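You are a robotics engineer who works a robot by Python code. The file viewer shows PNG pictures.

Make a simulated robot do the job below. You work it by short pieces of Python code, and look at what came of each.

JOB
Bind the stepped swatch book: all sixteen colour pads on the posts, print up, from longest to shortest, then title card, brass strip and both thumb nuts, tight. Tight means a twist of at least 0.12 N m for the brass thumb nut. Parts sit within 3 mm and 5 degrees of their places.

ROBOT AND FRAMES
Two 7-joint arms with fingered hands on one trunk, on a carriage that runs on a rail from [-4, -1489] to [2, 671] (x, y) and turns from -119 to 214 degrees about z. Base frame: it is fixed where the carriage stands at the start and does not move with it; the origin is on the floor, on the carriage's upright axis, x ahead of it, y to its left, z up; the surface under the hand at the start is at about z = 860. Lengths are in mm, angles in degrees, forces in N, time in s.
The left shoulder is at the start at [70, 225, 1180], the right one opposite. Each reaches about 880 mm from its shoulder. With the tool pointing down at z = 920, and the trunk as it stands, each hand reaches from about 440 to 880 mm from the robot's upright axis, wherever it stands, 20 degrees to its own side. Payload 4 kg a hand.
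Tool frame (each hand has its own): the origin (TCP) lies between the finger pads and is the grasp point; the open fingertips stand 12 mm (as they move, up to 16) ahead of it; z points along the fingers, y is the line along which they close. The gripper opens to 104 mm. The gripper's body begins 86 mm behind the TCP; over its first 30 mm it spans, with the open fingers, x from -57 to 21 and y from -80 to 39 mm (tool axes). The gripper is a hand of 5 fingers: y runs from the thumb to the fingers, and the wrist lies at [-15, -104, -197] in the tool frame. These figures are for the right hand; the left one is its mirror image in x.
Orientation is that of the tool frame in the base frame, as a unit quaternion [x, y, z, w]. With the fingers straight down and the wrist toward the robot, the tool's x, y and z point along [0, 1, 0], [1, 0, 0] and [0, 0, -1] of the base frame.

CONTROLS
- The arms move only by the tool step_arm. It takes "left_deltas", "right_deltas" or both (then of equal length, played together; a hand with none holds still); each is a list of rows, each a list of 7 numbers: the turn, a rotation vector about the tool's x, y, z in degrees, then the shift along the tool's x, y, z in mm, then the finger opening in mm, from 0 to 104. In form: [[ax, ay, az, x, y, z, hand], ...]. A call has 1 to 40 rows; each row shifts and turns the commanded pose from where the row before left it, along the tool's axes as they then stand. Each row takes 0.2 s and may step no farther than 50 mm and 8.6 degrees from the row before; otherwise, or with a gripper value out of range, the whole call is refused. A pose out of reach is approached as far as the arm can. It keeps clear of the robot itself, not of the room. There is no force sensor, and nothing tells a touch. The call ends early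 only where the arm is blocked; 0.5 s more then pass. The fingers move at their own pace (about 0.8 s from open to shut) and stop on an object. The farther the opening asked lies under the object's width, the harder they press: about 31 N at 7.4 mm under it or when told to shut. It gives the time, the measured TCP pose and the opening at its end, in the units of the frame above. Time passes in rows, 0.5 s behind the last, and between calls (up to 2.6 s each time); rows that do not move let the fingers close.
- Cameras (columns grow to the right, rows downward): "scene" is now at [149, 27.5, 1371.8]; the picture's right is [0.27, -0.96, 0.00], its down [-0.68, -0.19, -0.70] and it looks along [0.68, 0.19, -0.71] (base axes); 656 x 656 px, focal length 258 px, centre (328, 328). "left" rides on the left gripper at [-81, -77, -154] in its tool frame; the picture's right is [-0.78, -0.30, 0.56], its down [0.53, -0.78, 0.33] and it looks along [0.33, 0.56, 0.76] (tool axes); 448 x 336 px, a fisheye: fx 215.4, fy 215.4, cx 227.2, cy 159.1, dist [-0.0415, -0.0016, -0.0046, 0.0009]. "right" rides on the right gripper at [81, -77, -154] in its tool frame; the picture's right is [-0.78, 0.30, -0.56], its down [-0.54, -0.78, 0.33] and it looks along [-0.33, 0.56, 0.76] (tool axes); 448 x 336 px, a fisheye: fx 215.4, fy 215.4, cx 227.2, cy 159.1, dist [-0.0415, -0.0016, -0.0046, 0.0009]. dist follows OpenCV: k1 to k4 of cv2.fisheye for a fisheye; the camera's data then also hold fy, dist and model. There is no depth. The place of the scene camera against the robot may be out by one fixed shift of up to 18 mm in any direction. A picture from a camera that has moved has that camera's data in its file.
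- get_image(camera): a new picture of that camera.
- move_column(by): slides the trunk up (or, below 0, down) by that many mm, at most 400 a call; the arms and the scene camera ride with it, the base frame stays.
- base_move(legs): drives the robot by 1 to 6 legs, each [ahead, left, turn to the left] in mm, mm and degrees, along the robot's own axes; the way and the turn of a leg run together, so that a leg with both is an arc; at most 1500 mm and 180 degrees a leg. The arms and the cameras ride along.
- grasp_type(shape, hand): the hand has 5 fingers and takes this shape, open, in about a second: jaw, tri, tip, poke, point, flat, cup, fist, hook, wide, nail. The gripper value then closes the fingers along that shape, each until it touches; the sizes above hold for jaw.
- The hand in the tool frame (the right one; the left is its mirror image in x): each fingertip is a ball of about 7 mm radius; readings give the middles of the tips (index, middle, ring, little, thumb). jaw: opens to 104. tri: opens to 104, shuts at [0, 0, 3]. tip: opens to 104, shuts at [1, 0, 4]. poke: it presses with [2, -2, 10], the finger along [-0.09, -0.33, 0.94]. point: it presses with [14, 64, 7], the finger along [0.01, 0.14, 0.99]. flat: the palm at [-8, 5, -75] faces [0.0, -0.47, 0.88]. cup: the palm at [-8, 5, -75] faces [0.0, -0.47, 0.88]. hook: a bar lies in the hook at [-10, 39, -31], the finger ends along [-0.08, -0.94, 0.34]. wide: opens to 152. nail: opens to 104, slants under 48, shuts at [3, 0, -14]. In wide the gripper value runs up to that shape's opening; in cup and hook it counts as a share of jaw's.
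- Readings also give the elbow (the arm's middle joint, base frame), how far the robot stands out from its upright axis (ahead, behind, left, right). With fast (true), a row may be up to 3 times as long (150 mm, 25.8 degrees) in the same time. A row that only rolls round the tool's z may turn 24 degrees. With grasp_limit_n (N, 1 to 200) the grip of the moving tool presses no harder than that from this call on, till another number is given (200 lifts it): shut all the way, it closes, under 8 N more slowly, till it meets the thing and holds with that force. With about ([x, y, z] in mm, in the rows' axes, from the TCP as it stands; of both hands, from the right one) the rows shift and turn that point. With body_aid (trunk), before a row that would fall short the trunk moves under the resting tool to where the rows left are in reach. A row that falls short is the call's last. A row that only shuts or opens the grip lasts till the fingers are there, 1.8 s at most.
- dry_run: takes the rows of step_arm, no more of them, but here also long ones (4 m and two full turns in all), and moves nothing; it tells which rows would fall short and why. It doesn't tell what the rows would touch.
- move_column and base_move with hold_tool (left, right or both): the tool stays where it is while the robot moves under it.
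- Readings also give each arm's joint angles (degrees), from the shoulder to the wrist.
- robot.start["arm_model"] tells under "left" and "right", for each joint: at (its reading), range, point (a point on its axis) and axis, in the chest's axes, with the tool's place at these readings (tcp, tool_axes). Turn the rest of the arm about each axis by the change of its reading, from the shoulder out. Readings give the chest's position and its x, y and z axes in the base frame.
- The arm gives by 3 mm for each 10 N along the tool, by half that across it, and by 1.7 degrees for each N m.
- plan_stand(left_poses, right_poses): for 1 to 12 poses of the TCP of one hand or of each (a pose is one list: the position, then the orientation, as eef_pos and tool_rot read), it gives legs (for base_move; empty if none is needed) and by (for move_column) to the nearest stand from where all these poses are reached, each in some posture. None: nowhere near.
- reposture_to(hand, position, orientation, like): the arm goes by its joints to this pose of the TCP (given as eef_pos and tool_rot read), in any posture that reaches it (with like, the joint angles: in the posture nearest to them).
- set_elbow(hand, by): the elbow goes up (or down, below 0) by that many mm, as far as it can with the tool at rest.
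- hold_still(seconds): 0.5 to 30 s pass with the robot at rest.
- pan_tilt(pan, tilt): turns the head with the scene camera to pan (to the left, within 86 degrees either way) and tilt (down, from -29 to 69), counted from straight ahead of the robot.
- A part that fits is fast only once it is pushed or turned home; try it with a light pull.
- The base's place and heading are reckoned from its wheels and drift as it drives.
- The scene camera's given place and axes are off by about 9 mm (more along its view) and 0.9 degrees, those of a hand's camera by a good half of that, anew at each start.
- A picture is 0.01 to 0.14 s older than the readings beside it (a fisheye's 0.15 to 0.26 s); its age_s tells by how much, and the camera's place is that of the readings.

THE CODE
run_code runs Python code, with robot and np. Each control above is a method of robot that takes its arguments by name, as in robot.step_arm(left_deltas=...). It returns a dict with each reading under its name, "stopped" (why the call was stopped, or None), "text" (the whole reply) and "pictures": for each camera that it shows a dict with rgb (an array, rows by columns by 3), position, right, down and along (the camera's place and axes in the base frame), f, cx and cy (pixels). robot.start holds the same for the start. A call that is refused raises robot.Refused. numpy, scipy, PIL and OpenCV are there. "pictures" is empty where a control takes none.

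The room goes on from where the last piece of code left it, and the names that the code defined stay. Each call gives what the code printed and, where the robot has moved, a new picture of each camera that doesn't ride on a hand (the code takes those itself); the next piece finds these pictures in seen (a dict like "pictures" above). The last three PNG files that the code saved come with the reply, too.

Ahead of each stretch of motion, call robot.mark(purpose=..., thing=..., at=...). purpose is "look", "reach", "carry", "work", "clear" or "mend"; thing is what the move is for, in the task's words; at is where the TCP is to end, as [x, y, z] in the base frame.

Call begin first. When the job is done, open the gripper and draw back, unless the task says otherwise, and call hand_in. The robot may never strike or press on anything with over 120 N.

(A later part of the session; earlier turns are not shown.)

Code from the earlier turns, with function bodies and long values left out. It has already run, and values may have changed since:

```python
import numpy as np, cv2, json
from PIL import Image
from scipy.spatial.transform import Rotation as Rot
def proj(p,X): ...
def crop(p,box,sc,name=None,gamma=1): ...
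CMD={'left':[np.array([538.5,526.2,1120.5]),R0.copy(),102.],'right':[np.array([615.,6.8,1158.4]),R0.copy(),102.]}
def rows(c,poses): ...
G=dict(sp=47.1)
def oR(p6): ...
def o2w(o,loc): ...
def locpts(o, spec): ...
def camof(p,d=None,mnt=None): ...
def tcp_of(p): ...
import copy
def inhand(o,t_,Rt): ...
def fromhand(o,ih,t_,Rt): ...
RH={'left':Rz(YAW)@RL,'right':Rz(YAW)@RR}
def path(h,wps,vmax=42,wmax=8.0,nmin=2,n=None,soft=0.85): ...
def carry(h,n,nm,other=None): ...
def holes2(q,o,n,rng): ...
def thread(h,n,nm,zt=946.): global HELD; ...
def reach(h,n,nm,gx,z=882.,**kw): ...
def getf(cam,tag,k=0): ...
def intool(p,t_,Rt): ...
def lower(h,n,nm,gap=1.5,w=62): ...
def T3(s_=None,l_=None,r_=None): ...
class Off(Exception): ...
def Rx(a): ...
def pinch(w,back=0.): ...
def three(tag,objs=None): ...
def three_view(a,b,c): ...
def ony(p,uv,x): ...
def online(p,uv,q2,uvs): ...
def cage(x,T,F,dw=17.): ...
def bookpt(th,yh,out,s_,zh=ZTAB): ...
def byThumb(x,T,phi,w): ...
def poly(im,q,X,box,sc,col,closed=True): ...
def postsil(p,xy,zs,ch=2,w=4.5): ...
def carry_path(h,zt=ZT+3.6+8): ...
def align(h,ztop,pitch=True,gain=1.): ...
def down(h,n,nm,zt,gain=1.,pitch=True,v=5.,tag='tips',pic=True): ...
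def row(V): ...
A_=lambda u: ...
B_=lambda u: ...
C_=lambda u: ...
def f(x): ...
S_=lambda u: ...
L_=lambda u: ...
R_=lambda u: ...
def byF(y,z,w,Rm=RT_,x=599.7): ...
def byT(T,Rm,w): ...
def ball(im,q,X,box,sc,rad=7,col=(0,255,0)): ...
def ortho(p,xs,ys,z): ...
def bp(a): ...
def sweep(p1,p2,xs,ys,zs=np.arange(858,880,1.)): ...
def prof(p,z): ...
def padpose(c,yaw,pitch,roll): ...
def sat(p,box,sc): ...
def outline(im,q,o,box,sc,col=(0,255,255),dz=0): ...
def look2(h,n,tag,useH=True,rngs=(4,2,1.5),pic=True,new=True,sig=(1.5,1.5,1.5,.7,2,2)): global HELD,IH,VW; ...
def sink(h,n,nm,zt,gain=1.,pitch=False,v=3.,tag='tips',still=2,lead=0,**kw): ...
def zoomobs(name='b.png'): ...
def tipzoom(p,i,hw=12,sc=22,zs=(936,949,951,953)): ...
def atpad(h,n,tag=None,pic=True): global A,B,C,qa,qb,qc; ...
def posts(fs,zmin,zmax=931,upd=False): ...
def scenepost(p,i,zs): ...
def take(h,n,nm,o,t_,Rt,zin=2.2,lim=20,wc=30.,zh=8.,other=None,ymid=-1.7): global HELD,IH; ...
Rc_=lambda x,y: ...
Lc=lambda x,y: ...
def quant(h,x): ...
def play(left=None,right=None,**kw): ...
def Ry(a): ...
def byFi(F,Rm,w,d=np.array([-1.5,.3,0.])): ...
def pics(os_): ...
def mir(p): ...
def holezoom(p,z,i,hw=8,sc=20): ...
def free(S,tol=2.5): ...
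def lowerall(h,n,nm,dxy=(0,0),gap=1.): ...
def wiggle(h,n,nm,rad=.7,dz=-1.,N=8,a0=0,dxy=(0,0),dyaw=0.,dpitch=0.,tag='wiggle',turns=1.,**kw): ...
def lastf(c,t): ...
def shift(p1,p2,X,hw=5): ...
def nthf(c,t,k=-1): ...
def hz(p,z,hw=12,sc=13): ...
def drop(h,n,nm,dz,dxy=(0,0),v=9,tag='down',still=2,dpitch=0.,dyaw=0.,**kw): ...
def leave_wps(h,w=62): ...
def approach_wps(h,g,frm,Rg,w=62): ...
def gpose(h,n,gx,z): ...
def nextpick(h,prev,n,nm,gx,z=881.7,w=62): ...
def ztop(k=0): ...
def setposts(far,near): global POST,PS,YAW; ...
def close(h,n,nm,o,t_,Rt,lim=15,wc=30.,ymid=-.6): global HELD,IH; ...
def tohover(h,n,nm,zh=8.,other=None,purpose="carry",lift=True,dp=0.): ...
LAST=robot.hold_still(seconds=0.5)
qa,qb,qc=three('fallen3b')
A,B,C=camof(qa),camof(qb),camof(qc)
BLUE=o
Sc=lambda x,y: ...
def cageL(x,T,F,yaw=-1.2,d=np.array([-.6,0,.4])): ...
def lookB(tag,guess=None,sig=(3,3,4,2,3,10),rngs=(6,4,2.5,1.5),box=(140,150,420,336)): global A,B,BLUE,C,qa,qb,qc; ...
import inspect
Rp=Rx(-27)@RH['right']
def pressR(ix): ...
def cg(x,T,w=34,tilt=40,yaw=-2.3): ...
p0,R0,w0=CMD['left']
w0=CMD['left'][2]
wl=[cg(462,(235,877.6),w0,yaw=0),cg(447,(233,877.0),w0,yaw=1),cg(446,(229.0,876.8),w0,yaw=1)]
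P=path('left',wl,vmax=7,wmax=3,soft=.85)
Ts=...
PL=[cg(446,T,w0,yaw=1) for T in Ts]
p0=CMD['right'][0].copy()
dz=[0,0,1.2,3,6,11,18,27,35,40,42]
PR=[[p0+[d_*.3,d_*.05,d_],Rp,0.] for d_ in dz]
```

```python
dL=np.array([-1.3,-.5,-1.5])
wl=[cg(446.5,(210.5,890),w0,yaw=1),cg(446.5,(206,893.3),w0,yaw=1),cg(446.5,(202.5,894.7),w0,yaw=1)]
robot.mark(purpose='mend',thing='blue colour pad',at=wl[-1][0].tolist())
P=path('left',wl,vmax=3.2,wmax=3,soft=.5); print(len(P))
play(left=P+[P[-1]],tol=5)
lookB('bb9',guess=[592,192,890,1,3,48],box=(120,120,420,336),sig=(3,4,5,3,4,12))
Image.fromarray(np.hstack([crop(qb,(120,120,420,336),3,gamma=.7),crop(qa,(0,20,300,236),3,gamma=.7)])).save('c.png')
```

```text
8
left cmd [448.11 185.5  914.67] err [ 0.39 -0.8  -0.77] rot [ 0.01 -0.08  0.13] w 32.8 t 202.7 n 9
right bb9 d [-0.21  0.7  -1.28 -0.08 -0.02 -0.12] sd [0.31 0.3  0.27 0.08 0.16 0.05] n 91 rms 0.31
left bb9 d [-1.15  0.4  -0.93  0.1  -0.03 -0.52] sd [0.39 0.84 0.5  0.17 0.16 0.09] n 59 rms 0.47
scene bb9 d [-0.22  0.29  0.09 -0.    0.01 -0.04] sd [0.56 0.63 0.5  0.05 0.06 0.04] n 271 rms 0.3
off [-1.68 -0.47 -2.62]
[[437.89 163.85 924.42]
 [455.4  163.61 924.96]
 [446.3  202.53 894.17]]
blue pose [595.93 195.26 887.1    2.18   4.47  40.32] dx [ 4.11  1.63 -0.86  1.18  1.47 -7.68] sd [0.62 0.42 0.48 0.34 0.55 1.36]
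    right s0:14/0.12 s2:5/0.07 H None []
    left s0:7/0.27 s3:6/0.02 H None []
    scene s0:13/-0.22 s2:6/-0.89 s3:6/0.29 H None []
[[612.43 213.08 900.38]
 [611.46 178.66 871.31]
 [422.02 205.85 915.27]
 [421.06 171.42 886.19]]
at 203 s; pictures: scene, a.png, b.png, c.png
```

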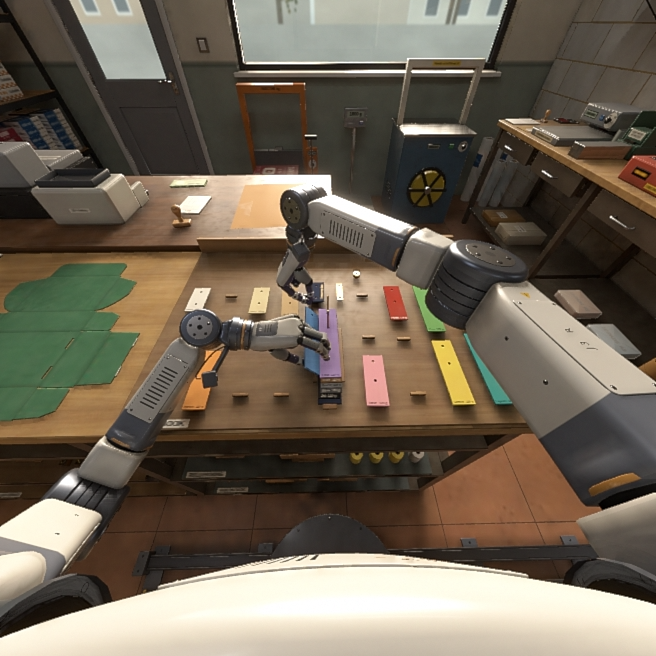

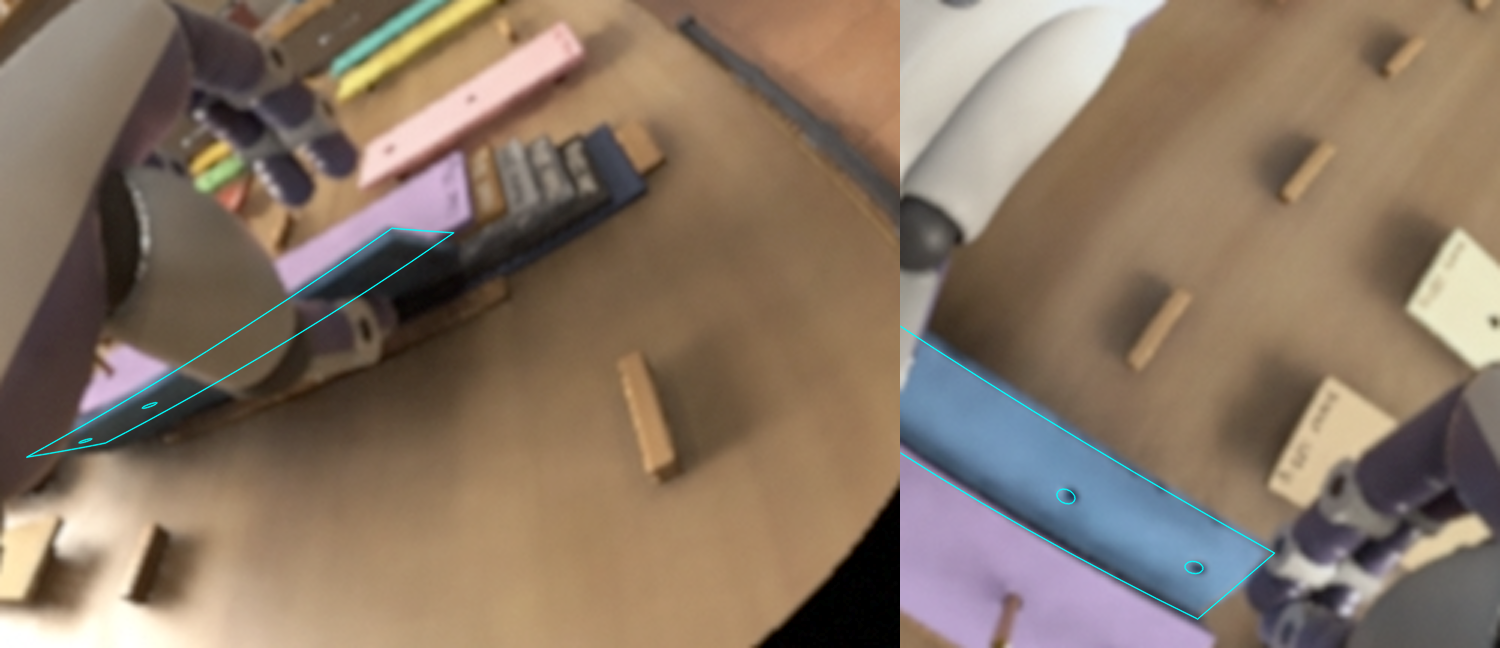

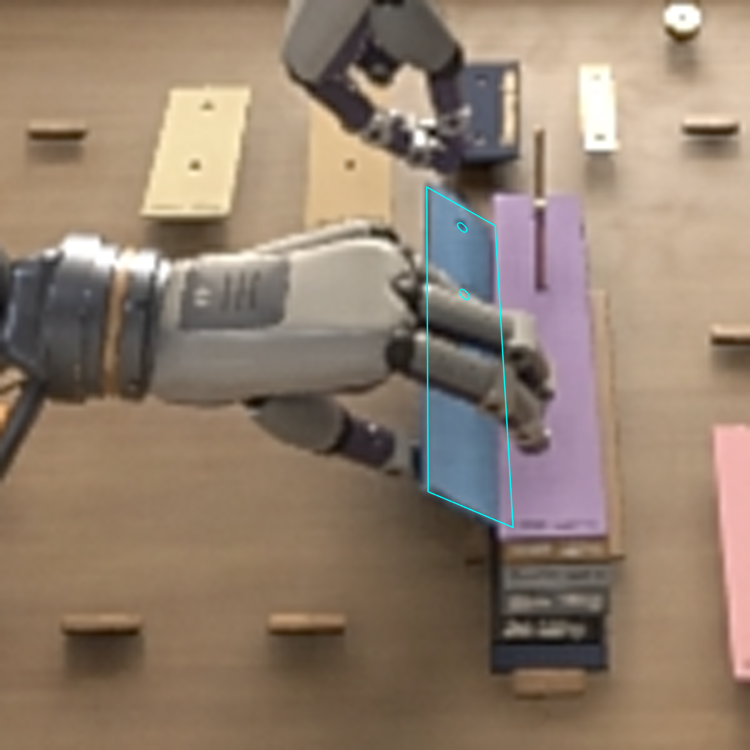

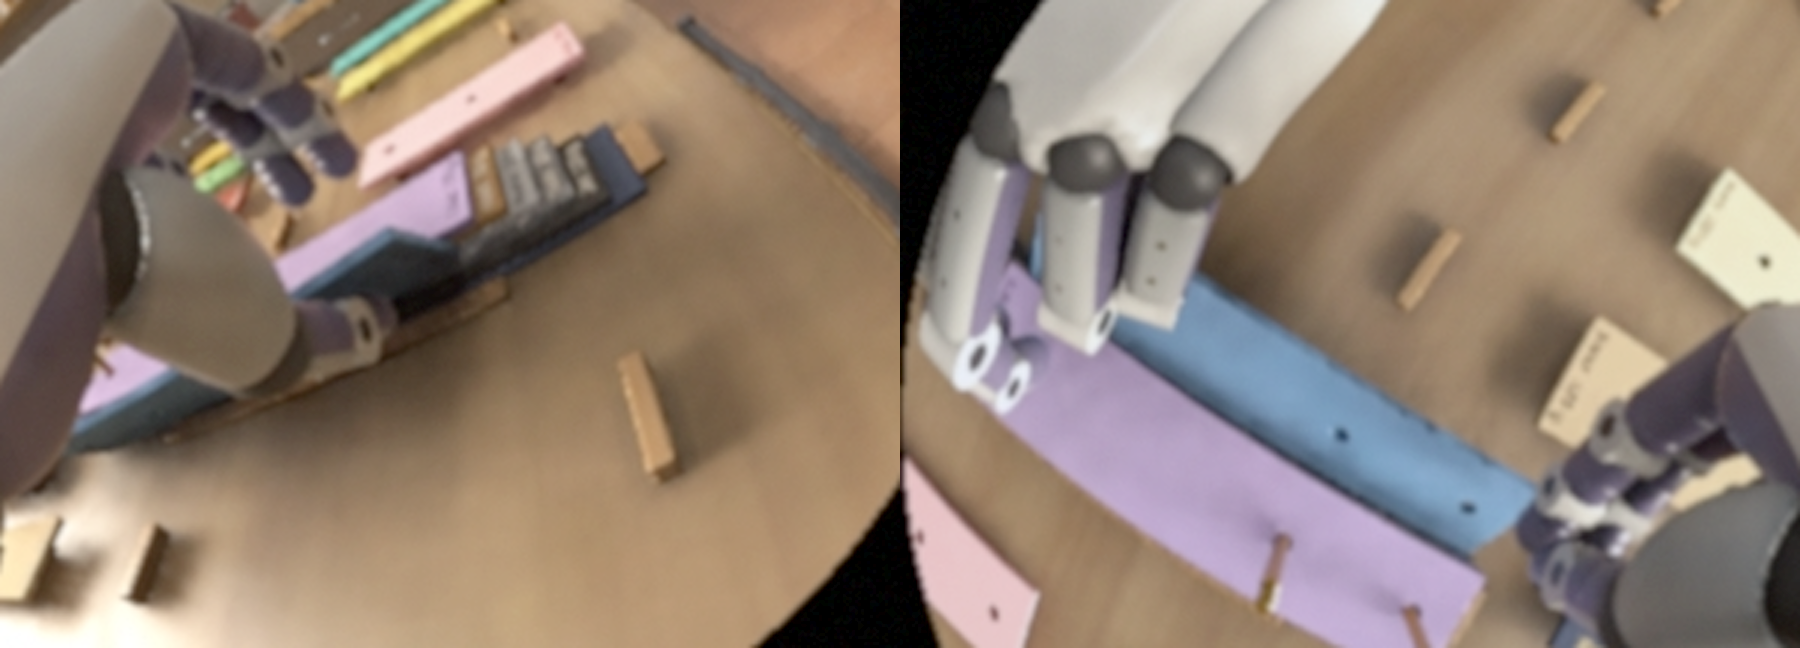

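```python
T=(202.3,895.0)
P=[cg(446.5,T,w_,yaw=1) for w_ in (30,26,21,16,11,6.5)]
e_=cg(446.5,T,3,yaw=1); e_[2]=0.0
P+=[e_,e_]
robot.mark(purpose='mend',thing='blue colour pad',at=e_[0].tolist())
play(left=P,grasp_limit_n=15,tol=5)
print(LAST['left_fingertips'])
p0,R0,_=CMD['left']
wl=[[p0+[0,7,4],R0,0.],[p0+[0,20,22],R0,0.]]
robot.mark(purpose='mend',thing='blue colour pad',at=wl[-1][0].tolist())
P=path('left',wl,vmax=8,soft=.85)
play(left=P+[P[-1]],tol=5)
lookB('bb10',guess=[594,214,910,1,3,50],box=(120,120,420,336),sig=(3,5,6,3,4,12))
Image.fromarray(np.hstack([crop(qb,(120,120,420,336),3,gamma=.7),crop(qa,(0,20,300,236),3,gamma=.7)])).save('c.png')
```

```text
left cmd [447.9  197.16 905.02] err [-0.3  -1.16 -1.42] rot [ 0.02 -0.19  0.16] w 1.3 t 204.8 n 8
[[-8.1, 7.1, 4.6], [8.5, 6.2, 3.9], [24.9, -7.5, -55.0], [36.2, -7.2, -61.6], [0.3, -8.9, 3.4]]
left cmd [447.9  217.16 927.02] err [-0.3  -0.26  0.78] rot [ 0.01 -0.08  0.13] w 0.3 t 206.6 n 8
right bb10 d [-0.35  0.79 -1.13 -0.07 -0.03 -0.13] sd [0.31 0.3  0.27 0.08 0.16 0.05] n 91 rms 0.3
left bb10 d [-0.73  0.6  -1.16  0.29  0.07 -0.06] sd [0.44 0.48 0.48 0.13 0.13 0.09] n 65 rms 0.44
scene bb10 d [-0.32  0.29 -0.01 -0.01  0.   -0.03] sd [0.56 0.64 0.5  0.05 0.06 0.04] n 268 rms 0.31
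off [-1.92 -0.53 -1.75]
[[437.76 208.02 926.67]
 [454.63 209.55 926.23]
 [446.12 219.72 920.37]]
blue pose [595.63 215.48 908.19   1.01   5.22  51.33] dx [1.86 1.47 1.29 0.01 2.22 1.33] sd [0.49 0.15 0.3  0.14 0.25 0.46]
    right s0:14/-0.03 s1:25/-0.08 s2:1/-0.22 H None []
    left s0:5/0.00 s1:6/-0.02 s2:1/-0.61 s3:5/-0.51 H None []
    scene s0:9/-0.11 s1:13/0.30 s3:6/0.45 H None []
[[612.99 229.87 924.25]
 [610.29 201.65 889.21]
 [422.69 226.51 941.65]
 [419.98 198.29 906.61]]
at 207 s; pictures: scene, a.png, b.png, c.png
```

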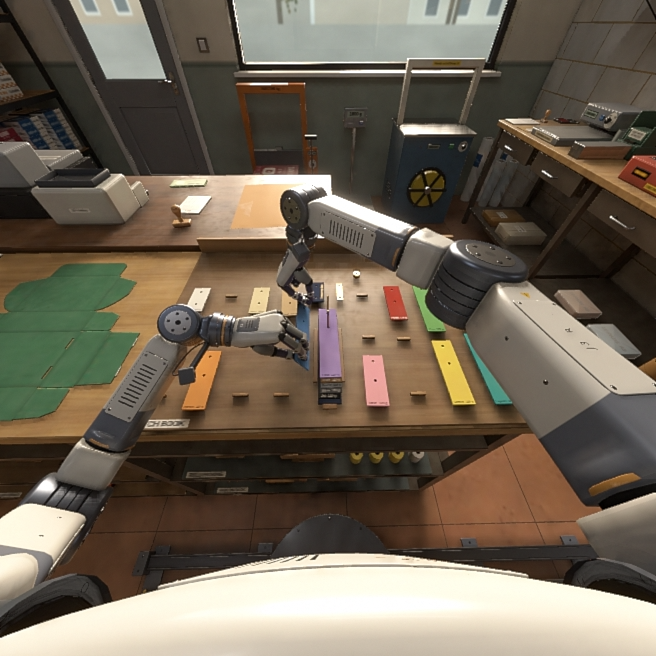

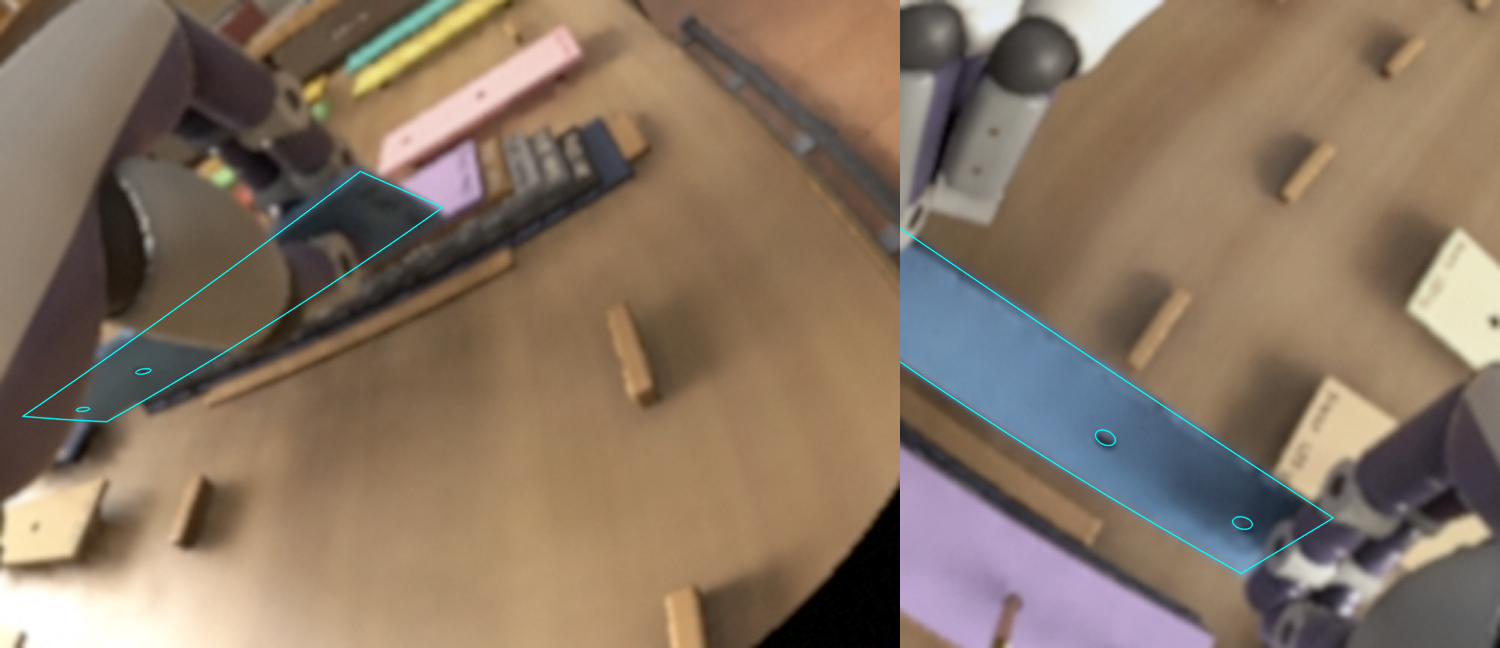

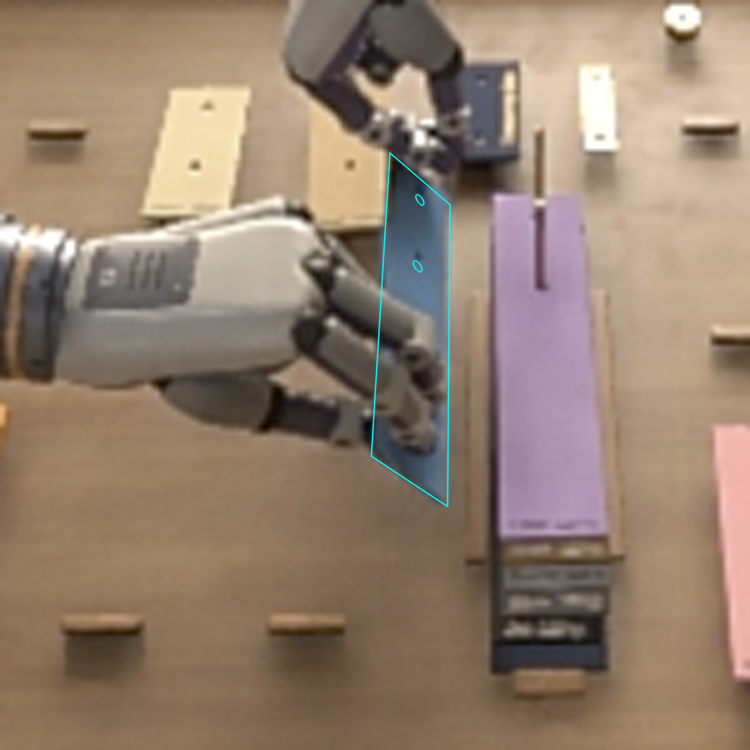

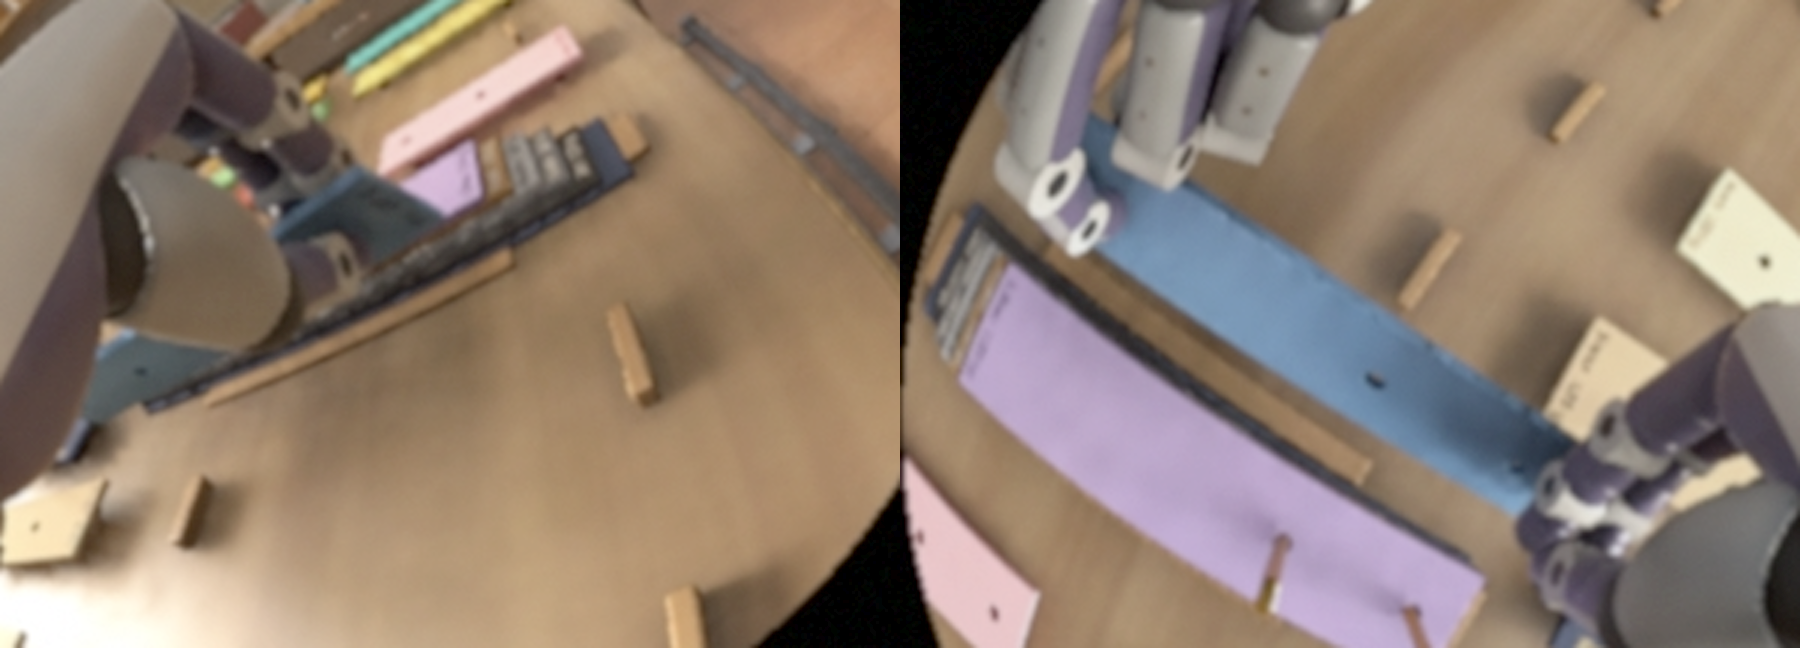

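```python
def boxov(cam,boxes,sc,pad=14,gamma=.8):
    ims=[]
    for (x0,x1,y0,y1,z0,z1) in boxes:
        V=np.array([[x,y,z] for z in(z0,z1) for x,y in((x0,y0),(x1,y0),(x1,y1),(x0,y1))],float); u=proj(cam,V); c=u.mean(0).round().astype(int)
        bx=(c[0]-pad,c[1]-pad,c[0]+pad,c[1]+pad)
        if bx[0]<0 or bx[1]<0 or bx[2]>cam['rgb'].shape[1] or bx[3]>cam['rgb'].shape[0]: ims.append(np.zeros((2*pad*sc,2*pad*sc,3),np.uint8)); continue
        im=crop(cam,bx,sc,gamma=gamma).copy(); U=((u-bx[:2]+.5)*sc-.5)
        for i,j in((4,5),(5,6),(6,7),(7,4),(0,4),(1,5),(2,6),(3,7)): cv2.line(im,tuple((U[i]*16).round().astype(int).tolist()),tuple((U[j]*16).round().astype(int).tolist()),(0,255,255),1,cv2.LINE_AA,4)
        ims.append(im)
    return np.hstack(ims)
RS=[(539,545,241,273,868,876),(382,388,241,273,868,876)]
fa,fb=getf('right','bb9') if False else None,None
Image.fromarray(np.vstack([np.hstack([boxov(A,RS[:1],7,28),boxov(B,RS[1:],7,28),boxov(C,RS,14,14)])])).save('a.png')
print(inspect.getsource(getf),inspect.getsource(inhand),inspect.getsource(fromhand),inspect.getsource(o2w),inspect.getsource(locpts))
```

```text
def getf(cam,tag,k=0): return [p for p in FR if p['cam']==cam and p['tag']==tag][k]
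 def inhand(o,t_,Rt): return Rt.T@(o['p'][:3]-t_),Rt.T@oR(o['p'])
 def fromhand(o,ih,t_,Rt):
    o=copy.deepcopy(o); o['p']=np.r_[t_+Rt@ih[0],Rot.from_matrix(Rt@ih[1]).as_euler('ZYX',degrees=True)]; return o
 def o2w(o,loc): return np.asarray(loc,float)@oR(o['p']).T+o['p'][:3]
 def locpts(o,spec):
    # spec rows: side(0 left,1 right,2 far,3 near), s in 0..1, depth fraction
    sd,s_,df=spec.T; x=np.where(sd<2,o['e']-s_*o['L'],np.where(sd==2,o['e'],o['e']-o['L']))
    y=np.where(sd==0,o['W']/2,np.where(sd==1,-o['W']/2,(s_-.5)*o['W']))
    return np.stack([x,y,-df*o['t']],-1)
at 207 s; pictures: a.png
```

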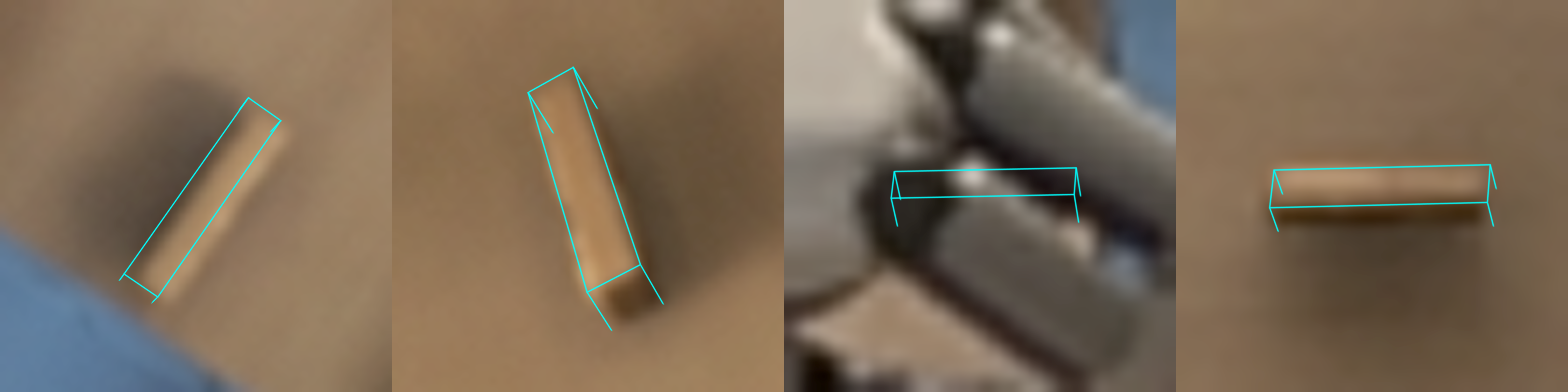

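```python
t_,Rt=tcp_of(qb); ihB=inhand(BLUE,t_,Rt); print(ihB[0],Rot.from_matrix(ihB[1]).as_euler('ZYX',degrees=True))
Rerr=Rt@CMD['left'][1].T
def standB(ypiv=271.3,zpiv=876.3,roll=102,yaw=-.3,xc=465,d=np.array([-1.2,0,-1.0])):
    Ro=oR(np.array([0,0,0,yaw,0,roll])); pl=np.array([BLUE['e']-BLUE['L']/2,-22.5,0]); po=np.array([xc,ypiv,zpiv])-Ro@pl
    Rh=Ro@ihB[1].T; return [po-Rh@ihB[0]-d,Rerr.T@Rh,0.0],np.r_[po,yaw,0,roll]
eB,gB=standB(zpiv=882); print(eB,gB)
p0,R0,_=CMD['left']
Rm=Rot.from_rotvec(Rot.from_matrix(eB[1]@R0.T).as_rotvec()*.55).as_matrix()@R0
PL=[CMD['left']]+path('left',[[np.array([418,246,928.]),Rm,0.],eB],vmax=14,wmax=6.5)
PR=path('right',[[np.array([634,196,962.]),Rx(-24)@RH['right'],0.],[np.array([640,100,985.]),Rx(-10)@RH['right'],30.]],vmax=25,wmax=6,soft=.5)
print(len(PL),len(PR))
n=max(len(PR),len(PL)); r=robot.dry_run(left_deltas=rows(CMD['left'],PL+[PL[-1]]*(n-len(PL))),right_deltas=rows(CMD['right'],PR+[PR[-1]]*(n-len(PR)))); print(r['text'][:300])
if 'every row' in r['text']:
    robot.mark(purpose='mend',thing='blue colour pad',at=eB[0].tolist())
    play(left=PL+[PL[-1]],right=PR,tol=5)
    lookB('bb11',guess=gB,box=(60,120,420,336),sig=(3,4,4,2,3,6))
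    Image.fromarray(np.hstack([crop(qb,(0,0,448,336),2,gamma=.8),crop(qa,(0,0,448,336),2,gamma=.8)])).save('c.png')
```

```text
[149.57  -7.74  16.02] [ -3.25  -4.19 -88.91]
[array([395.12, 266.78, 910.09]), array([[ 1.  , -0.07,  0.07],
       [-0.08, -0.98,  0.18],
       [ 0.06, -0.19, -0.98]]), 0.0] [544.46 266.21 904.01  -0.3    0.   102.  ]
13 9
every row is in reach
left fingertips at the last pose, as now bent (base frame): [[385.0, 260.0, 904.0], [403.0, 260.0, 905.0], [415.0, 257.0, 976.0], [426.0, 256.0, 983.0], [395.0, 272.0, 909.0]]
right fingertips at the last pose, as now bent (base frame): [[632.0, 103.0, 982.0], [650.0, 103.0, 98
left cmd [395.12 266.78 910.09] err [-0.92  0.82  0.41] rot [-0.19  0.2  -0.11] w 0.7 t 209.6 n 14
right cmd [640. 100. 985.] err [-2.6  2.6  0.8] rot [-0.21 -0.21 -0.09] w 28.7 t 209.6 n 14
right bb11 d [-0.05 -0.33 -0.82 -0.12 -0.01 -0.04] sd [0.34 0.2  0.23 0.06 0.12 0.03] n 187 rms 0.33
left bb11 d [ 1.45 -0.12  1.56 -0.37 -0.27  0.18] sd [0.25 0.37 0.34 0.1  0.12 0.06] n 128 rms 0.43
scene bb11 d [-0.11  0.25  0.    0.    0.01 -0.06] sd [0.55 0.6  0.5  0.05 0.05 0.04] n 371 rms 0.25
off [ 0.12 -0.47  0.27]
[[386.34 261.25 905.35]
 [403.61 260.27 905.95]
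 [395.59 273.81 908.75]]
blue pose [543.67 265.71 894.47  -0.53   2.75 107.42] dx [-0.69 -0.16 -5.7  -0.23  2.75  5.42] sd [0.33 0.43 0.55 0.31 0.46 0.48]
    right s0:23/0.23 s1:25/0.04 s2:7/0.28 H None []
    left s0:6/0.12 s1:7/0.43 s3:6/0.69 H None []
    scene  H None []
[[560.7  258.81 915.18]
 [558.76 272.32 872.22]
 [369.8  260.59 924.34]
 [367.86 274.1  881.38]]
at 210 s; pictures: scene, a.png, b.png, c.png
```

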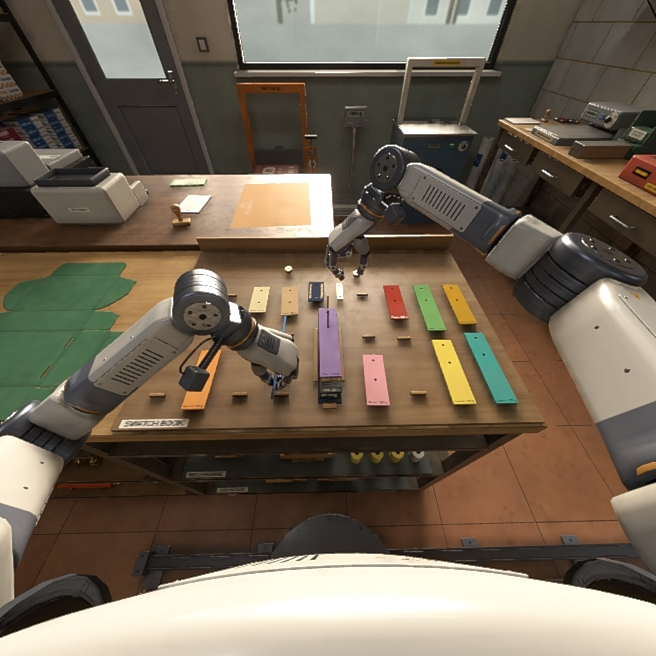

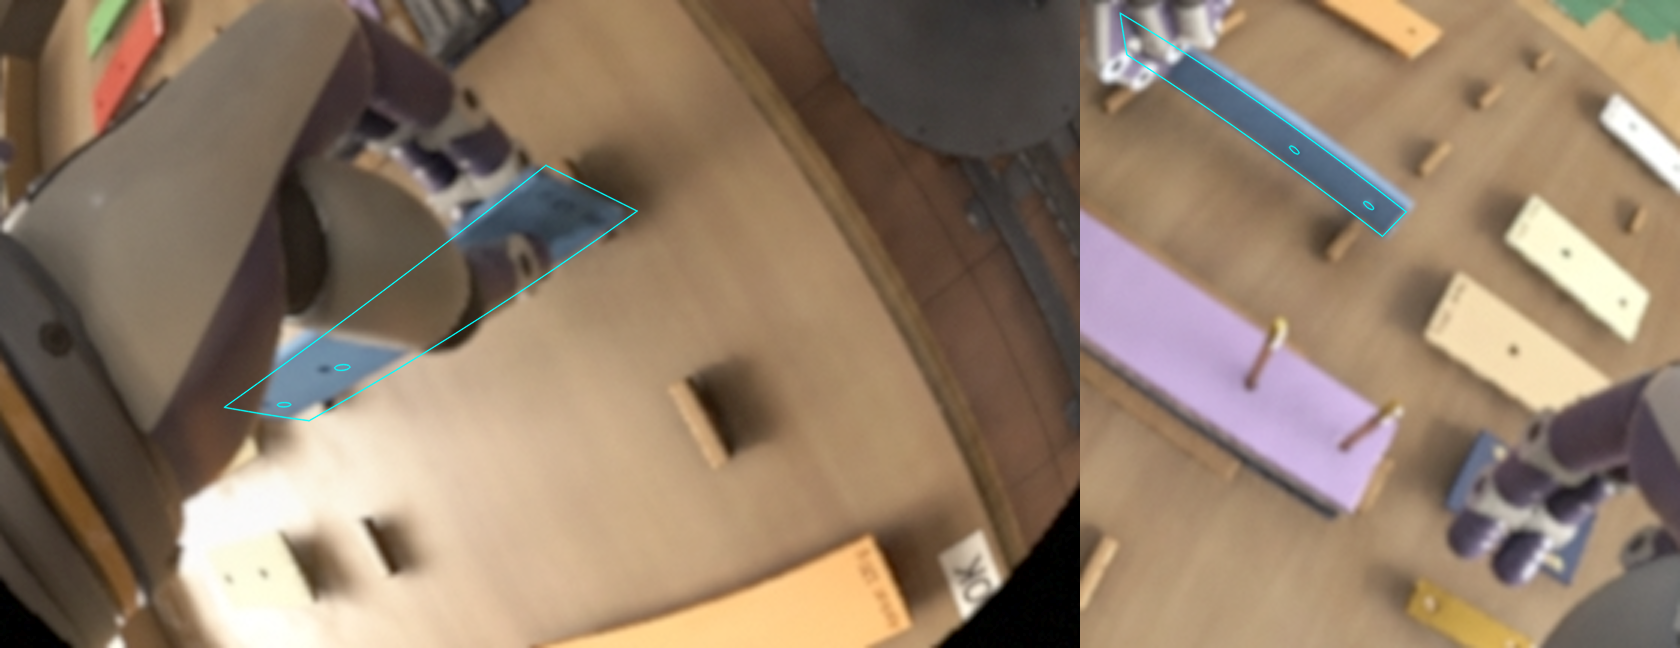

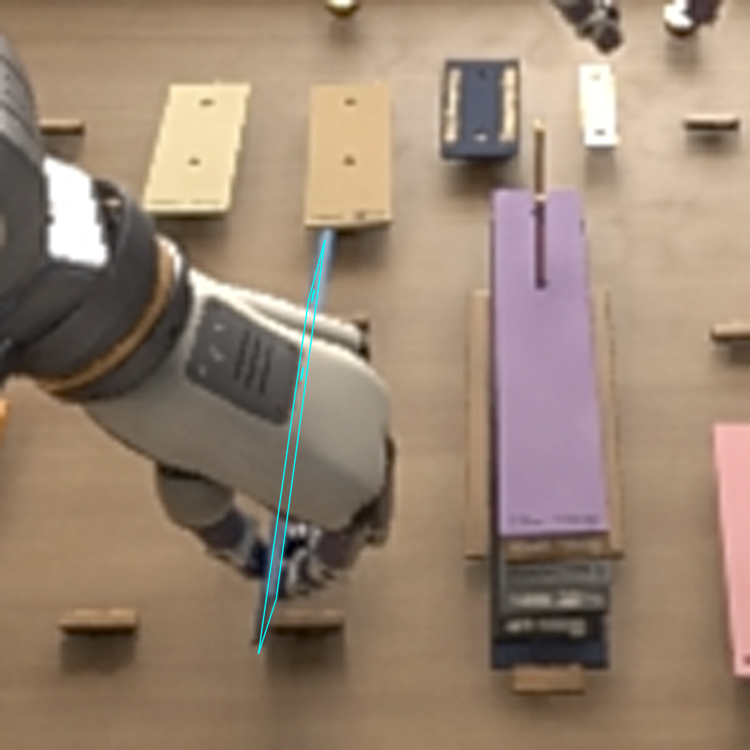

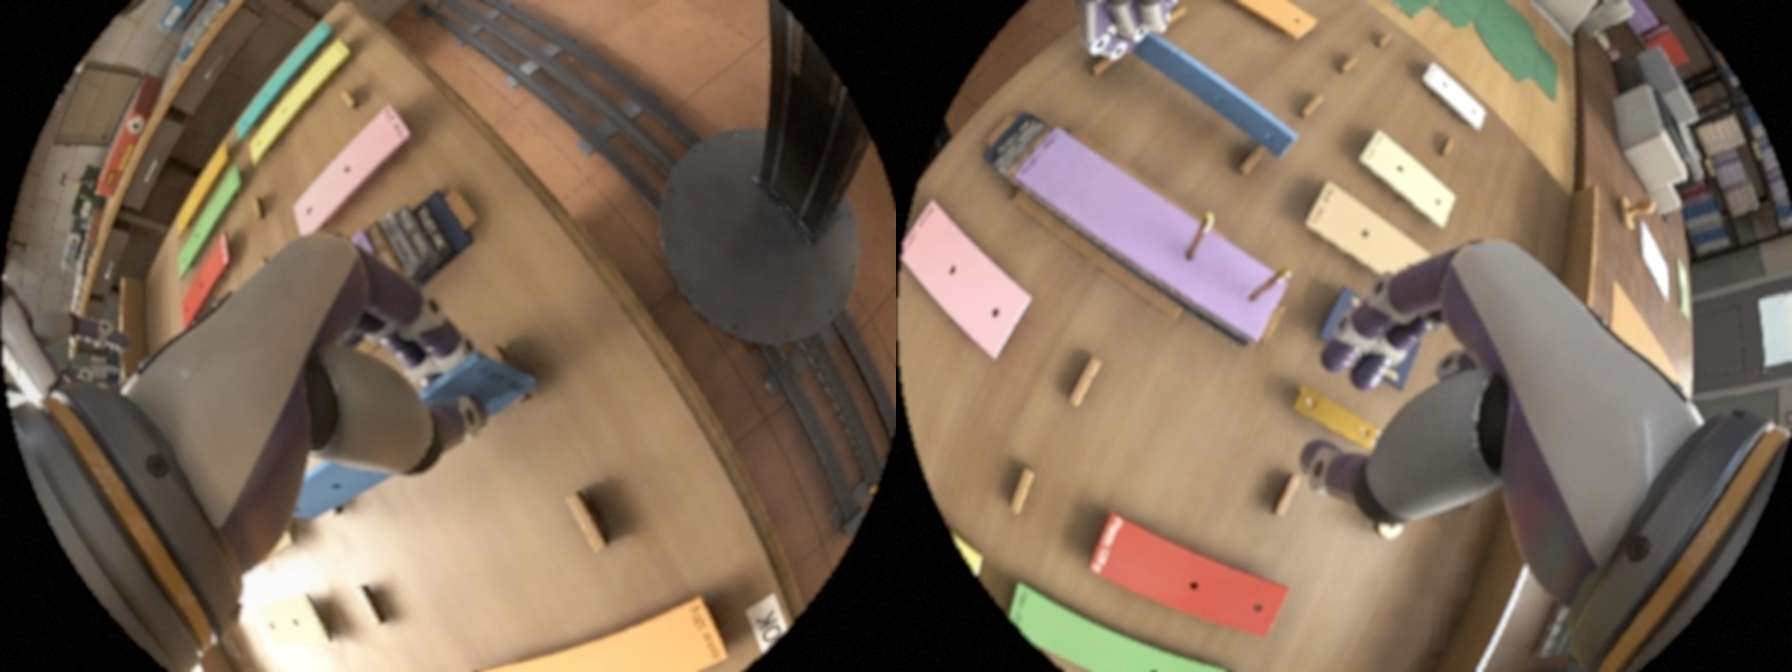

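```python
def padbox(o,cam,box,sc,gamma=.7,T=4.0):
    im=crop(cam,box,sc,gamma=gamma).copy()
    for z,col in((0,(0,255,255)),(-T,(255,255,0))):
        x0,x1=o['e']-o['L'],o['e']; Cn=np.array([[x0,-22.5,z],[x1,-22.5,z],[x1,22.5,z],[x0,22.5,z],[x0,-22.5,z]])
        Ls=[np.vstack([np.linspace(a,b,10) for a,b in zip(Cn,Cn[1:])])]+[np.c_[-i*G['sp']+3*np.cos(np.linspace(0,6.29,13)),3*np.sin(np.linspace(0,6.29,13)),np.full(13,z)] for i in(0,1)]
        for L_ in Ls:
            U=((proj(cam,o2w(o,L_))-box[:2]+.5)*sc-.5); cv2.polylines(im,[(U*16).round().astype(np.int32)],False,col,1,cv2.LINE_AA,4)
    return im
t_,Rt=tcp_of(qb); o=fromhand(BLUE,ihB,t_,Rt); print(o['p'])
Image.fromarray(padbox(o,A,(100,5,215,95),10)).save('a.png')
Image.fromarray(padbox(o,B,(135,165,280,270),9)).save('b.png')
Image.fromarray(padbox(o,C,(262,305,302,405),10)).save('c.png')
```

```text
[545.78 265.81 905.17  -0.24   0.04 101.07]
at 210 s; pictures: a.png, b.png, c.png
```

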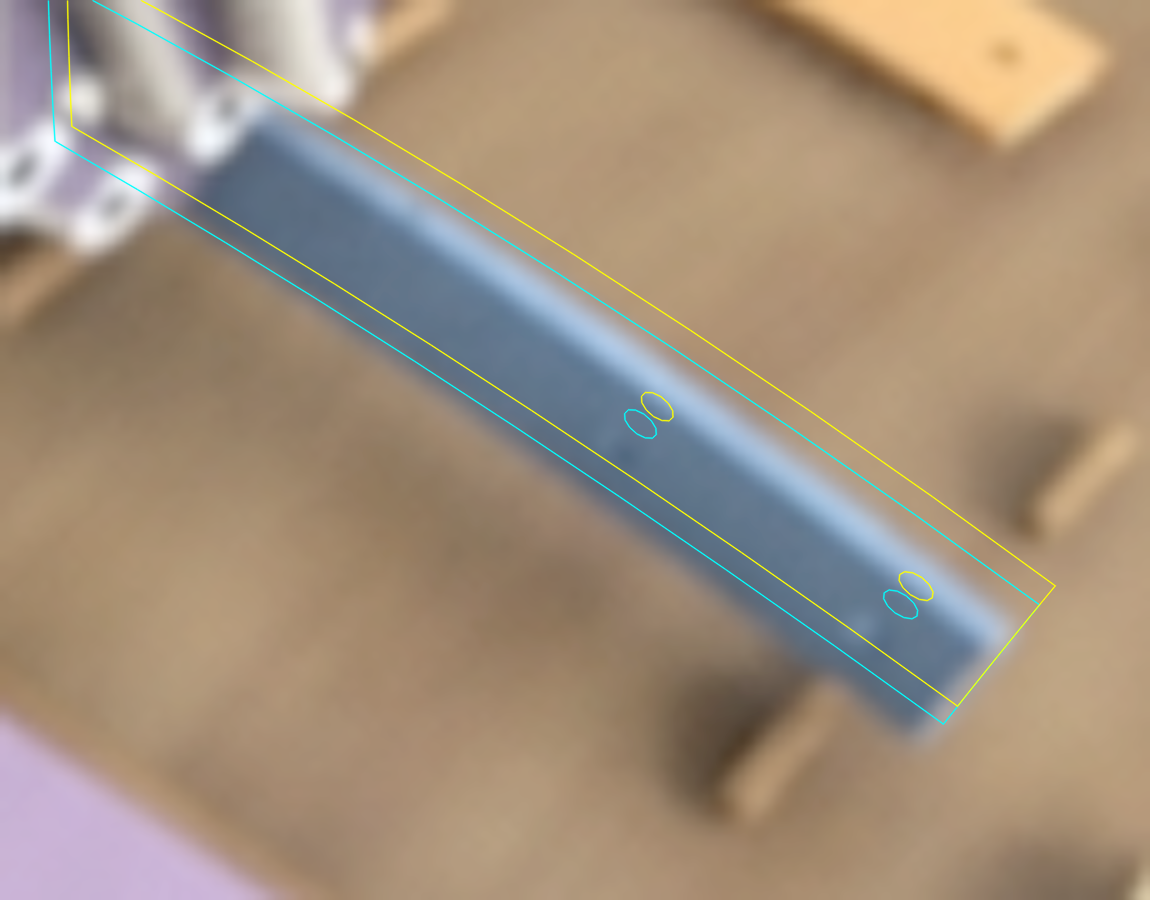

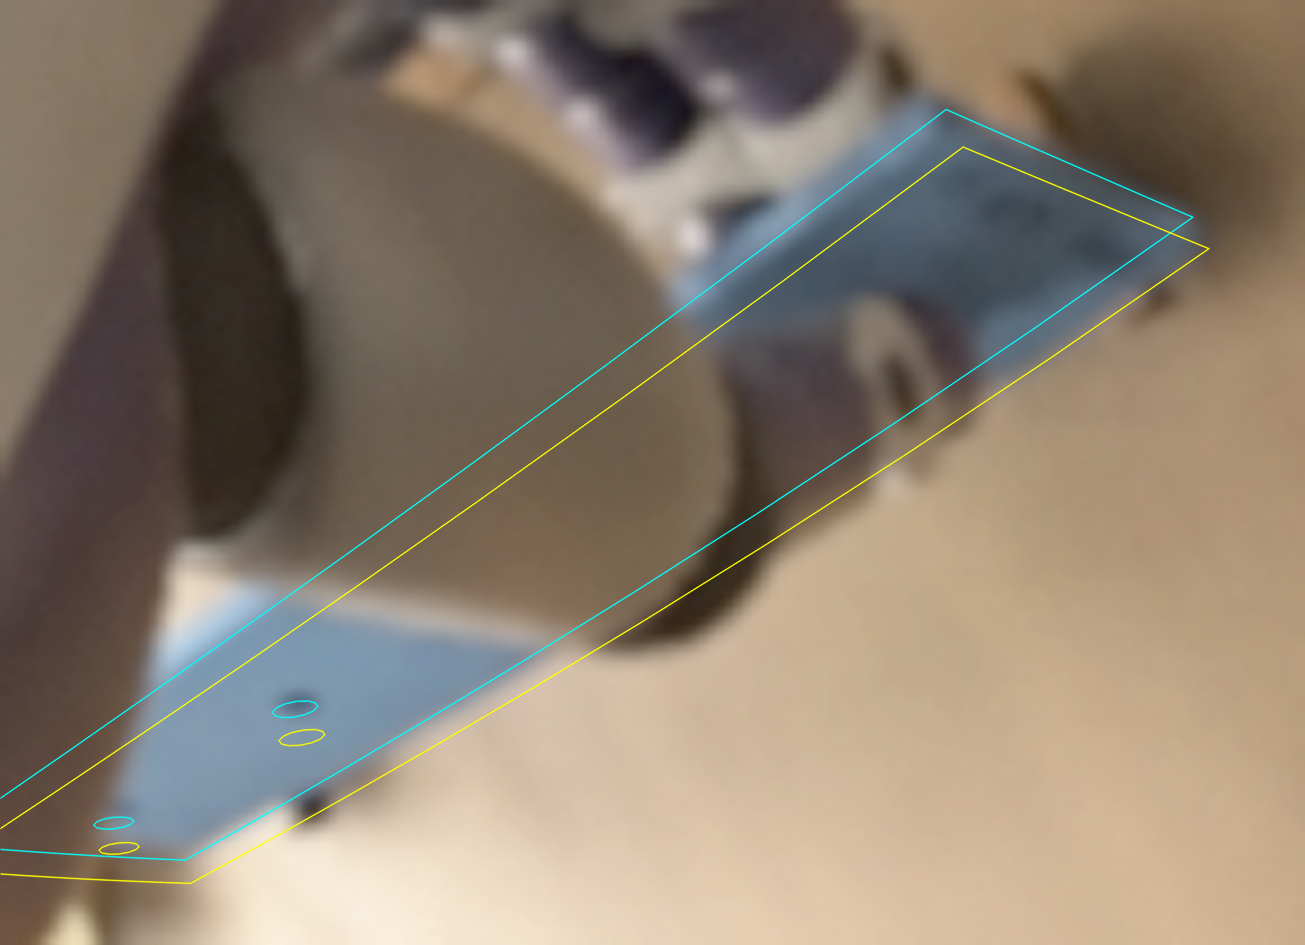

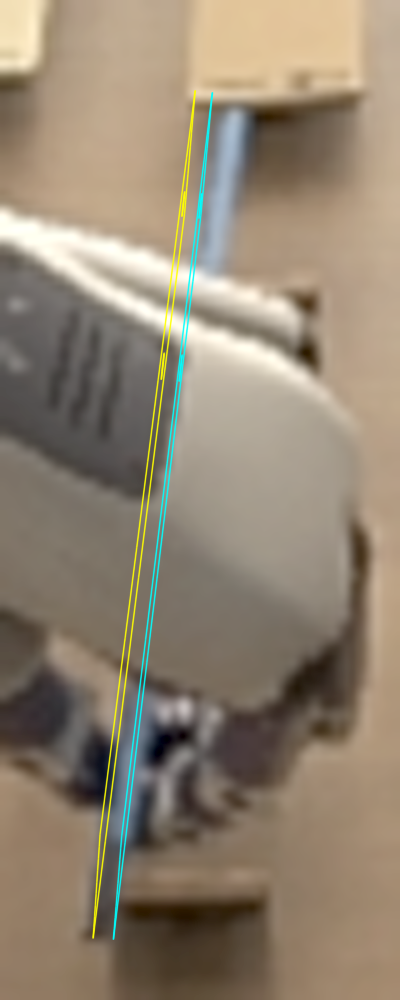

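```python
from scipy.optimize import least_squares
e_,L_=BLUE['e'],BLUE['L']
obs=[(A,(100,5),10,(913,745),(e_,-22.5,0)),(A,(100,5),10,(988,652),(e_,22.5,0)),(A,(100,5),10,(1012,622),(e_,22.5,-4)),(A,(100,5),10,(615,447),(-48.3,0,0)),(A,(100,5),10,(868,632),(0,0,0)),
(B,(135,165),9,(298,703),(-48.3,0,-4)),(B,(135,165),9,(118,812),(0,0,-4)),(B,(135,165),9,(183,855),(e_,-22.5,-4)),(B,(135,165),9,(1205,240),(e_-L_,-22.5,-4)),(B,(135,165),9,(930,92),(e_-L_,22.5,0)),(C,(262,305),10,(238,108),(e_,22.5,-2))]
def manfit(o,obs):
    def res(p):
        o_=dict(o); o_['p']=p
        return np.concatenate([proj(c,o2w(o_,np.array([X],float)))[0]-((np.array(u)+.5)/s-.5+b) for c,b,s,u,X in obs])
    r=least_squares(res,o['p']); o=copy.deepcopy(o); o['p']=r.x; print(r.x,'res',r.fun.round(1)); return o
o=manfit(o,obs); BLUE=o
print(o2w(o,locpts(o,np.array([[0,0,0],[1,0,0],[0,1,0],[1,1,0.]]))))
```

```text
[544.91 259.8  902.75  -1.94   1.35 104.19] res [ 0.1  0.3  1.2 -0.5  0.5  0.5  0.  -0.4  0.   0.2 -0.1 -0.1  0.  -0.6  1.  -0.7  0.5  0.6  0.  -0.7 -0.  -0.8]
[[561.3  253.72 924.22]
 [560.64 264.8  880.53]
 [370.34 260.2  928.73]
 [369.68 271.28 885.04]]
at 210 s; pictures: none, as the robot has not moved
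```

```python
t_,Rt=tcp_of(qb); ihB=inhand(BLUE,t_,Rt); Rerr=Rt@CMD['left'][1].T
eB,gB=standB(ypiv=271.0,zpiv=875.8,roll=101.5,d=np.array([0,-.3,.3])); print(eB[0],gB)
robot.mark(purpose='mend',thing='blue colour pad',at=eB[0].tolist())
P=path('left',[eB],vmax=3,wmax=1.2)
play(left=P+[P[-1]],tol=5)
qa,qb,qc=three('bb12'); A,B,C=camof(qa),camof(qb),camof(qc)
t_,Rt=tcp_of(qb); print(t_-CMD['left'][0]); o=fromhand(BLUE,ihB,t_,Rt); print(o['p'])
Image.fromarray(padbox(o,A,(100,5,215,95),10)).save('a.png')
Image.fromarray(padbox(o,B,(135,165,280,270),9)).save('b.png')
Image.fromarray(padbox(o,C,(262,305,302,405),10)).save('c.png')
```

```text
[394.54 268.8  901.55] [544.46 266.1  897.85  -0.3    0.   101.5 ]
left cmd [394.54 268.8  901.55] err [-0.84 -1.9  -0.05] rot [ 0.13 -0.17 -0.17] w 0.3 t 211.2 n 6
right bb12 d [-0.51  0.06 -0.79 -0.12  0.01 -0.  ] sd [0.34 0.2  0.23 0.06 0.12 0.03] n 188 rms 0.34
left bb12 d [ 0.27  0.58  1.01  0.03 -0.04 -0.06] sd [0.29 0.39 0.37 0.1  0.12 0.07] n 107 rms 0.36
scene bb12 d [-0.14  0.3   0.27  0.02  0.02 -0.07] sd [0.58 0.59 0.57 0.05 0.06 0.04] n 368 rms 0.24
[-0.85 -0.83  1.43]
[543.6  264.61 899.43  -0.68  -0.18 102.19]
at 211 s; pictures: scene, a.png, b.png, c.png
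```

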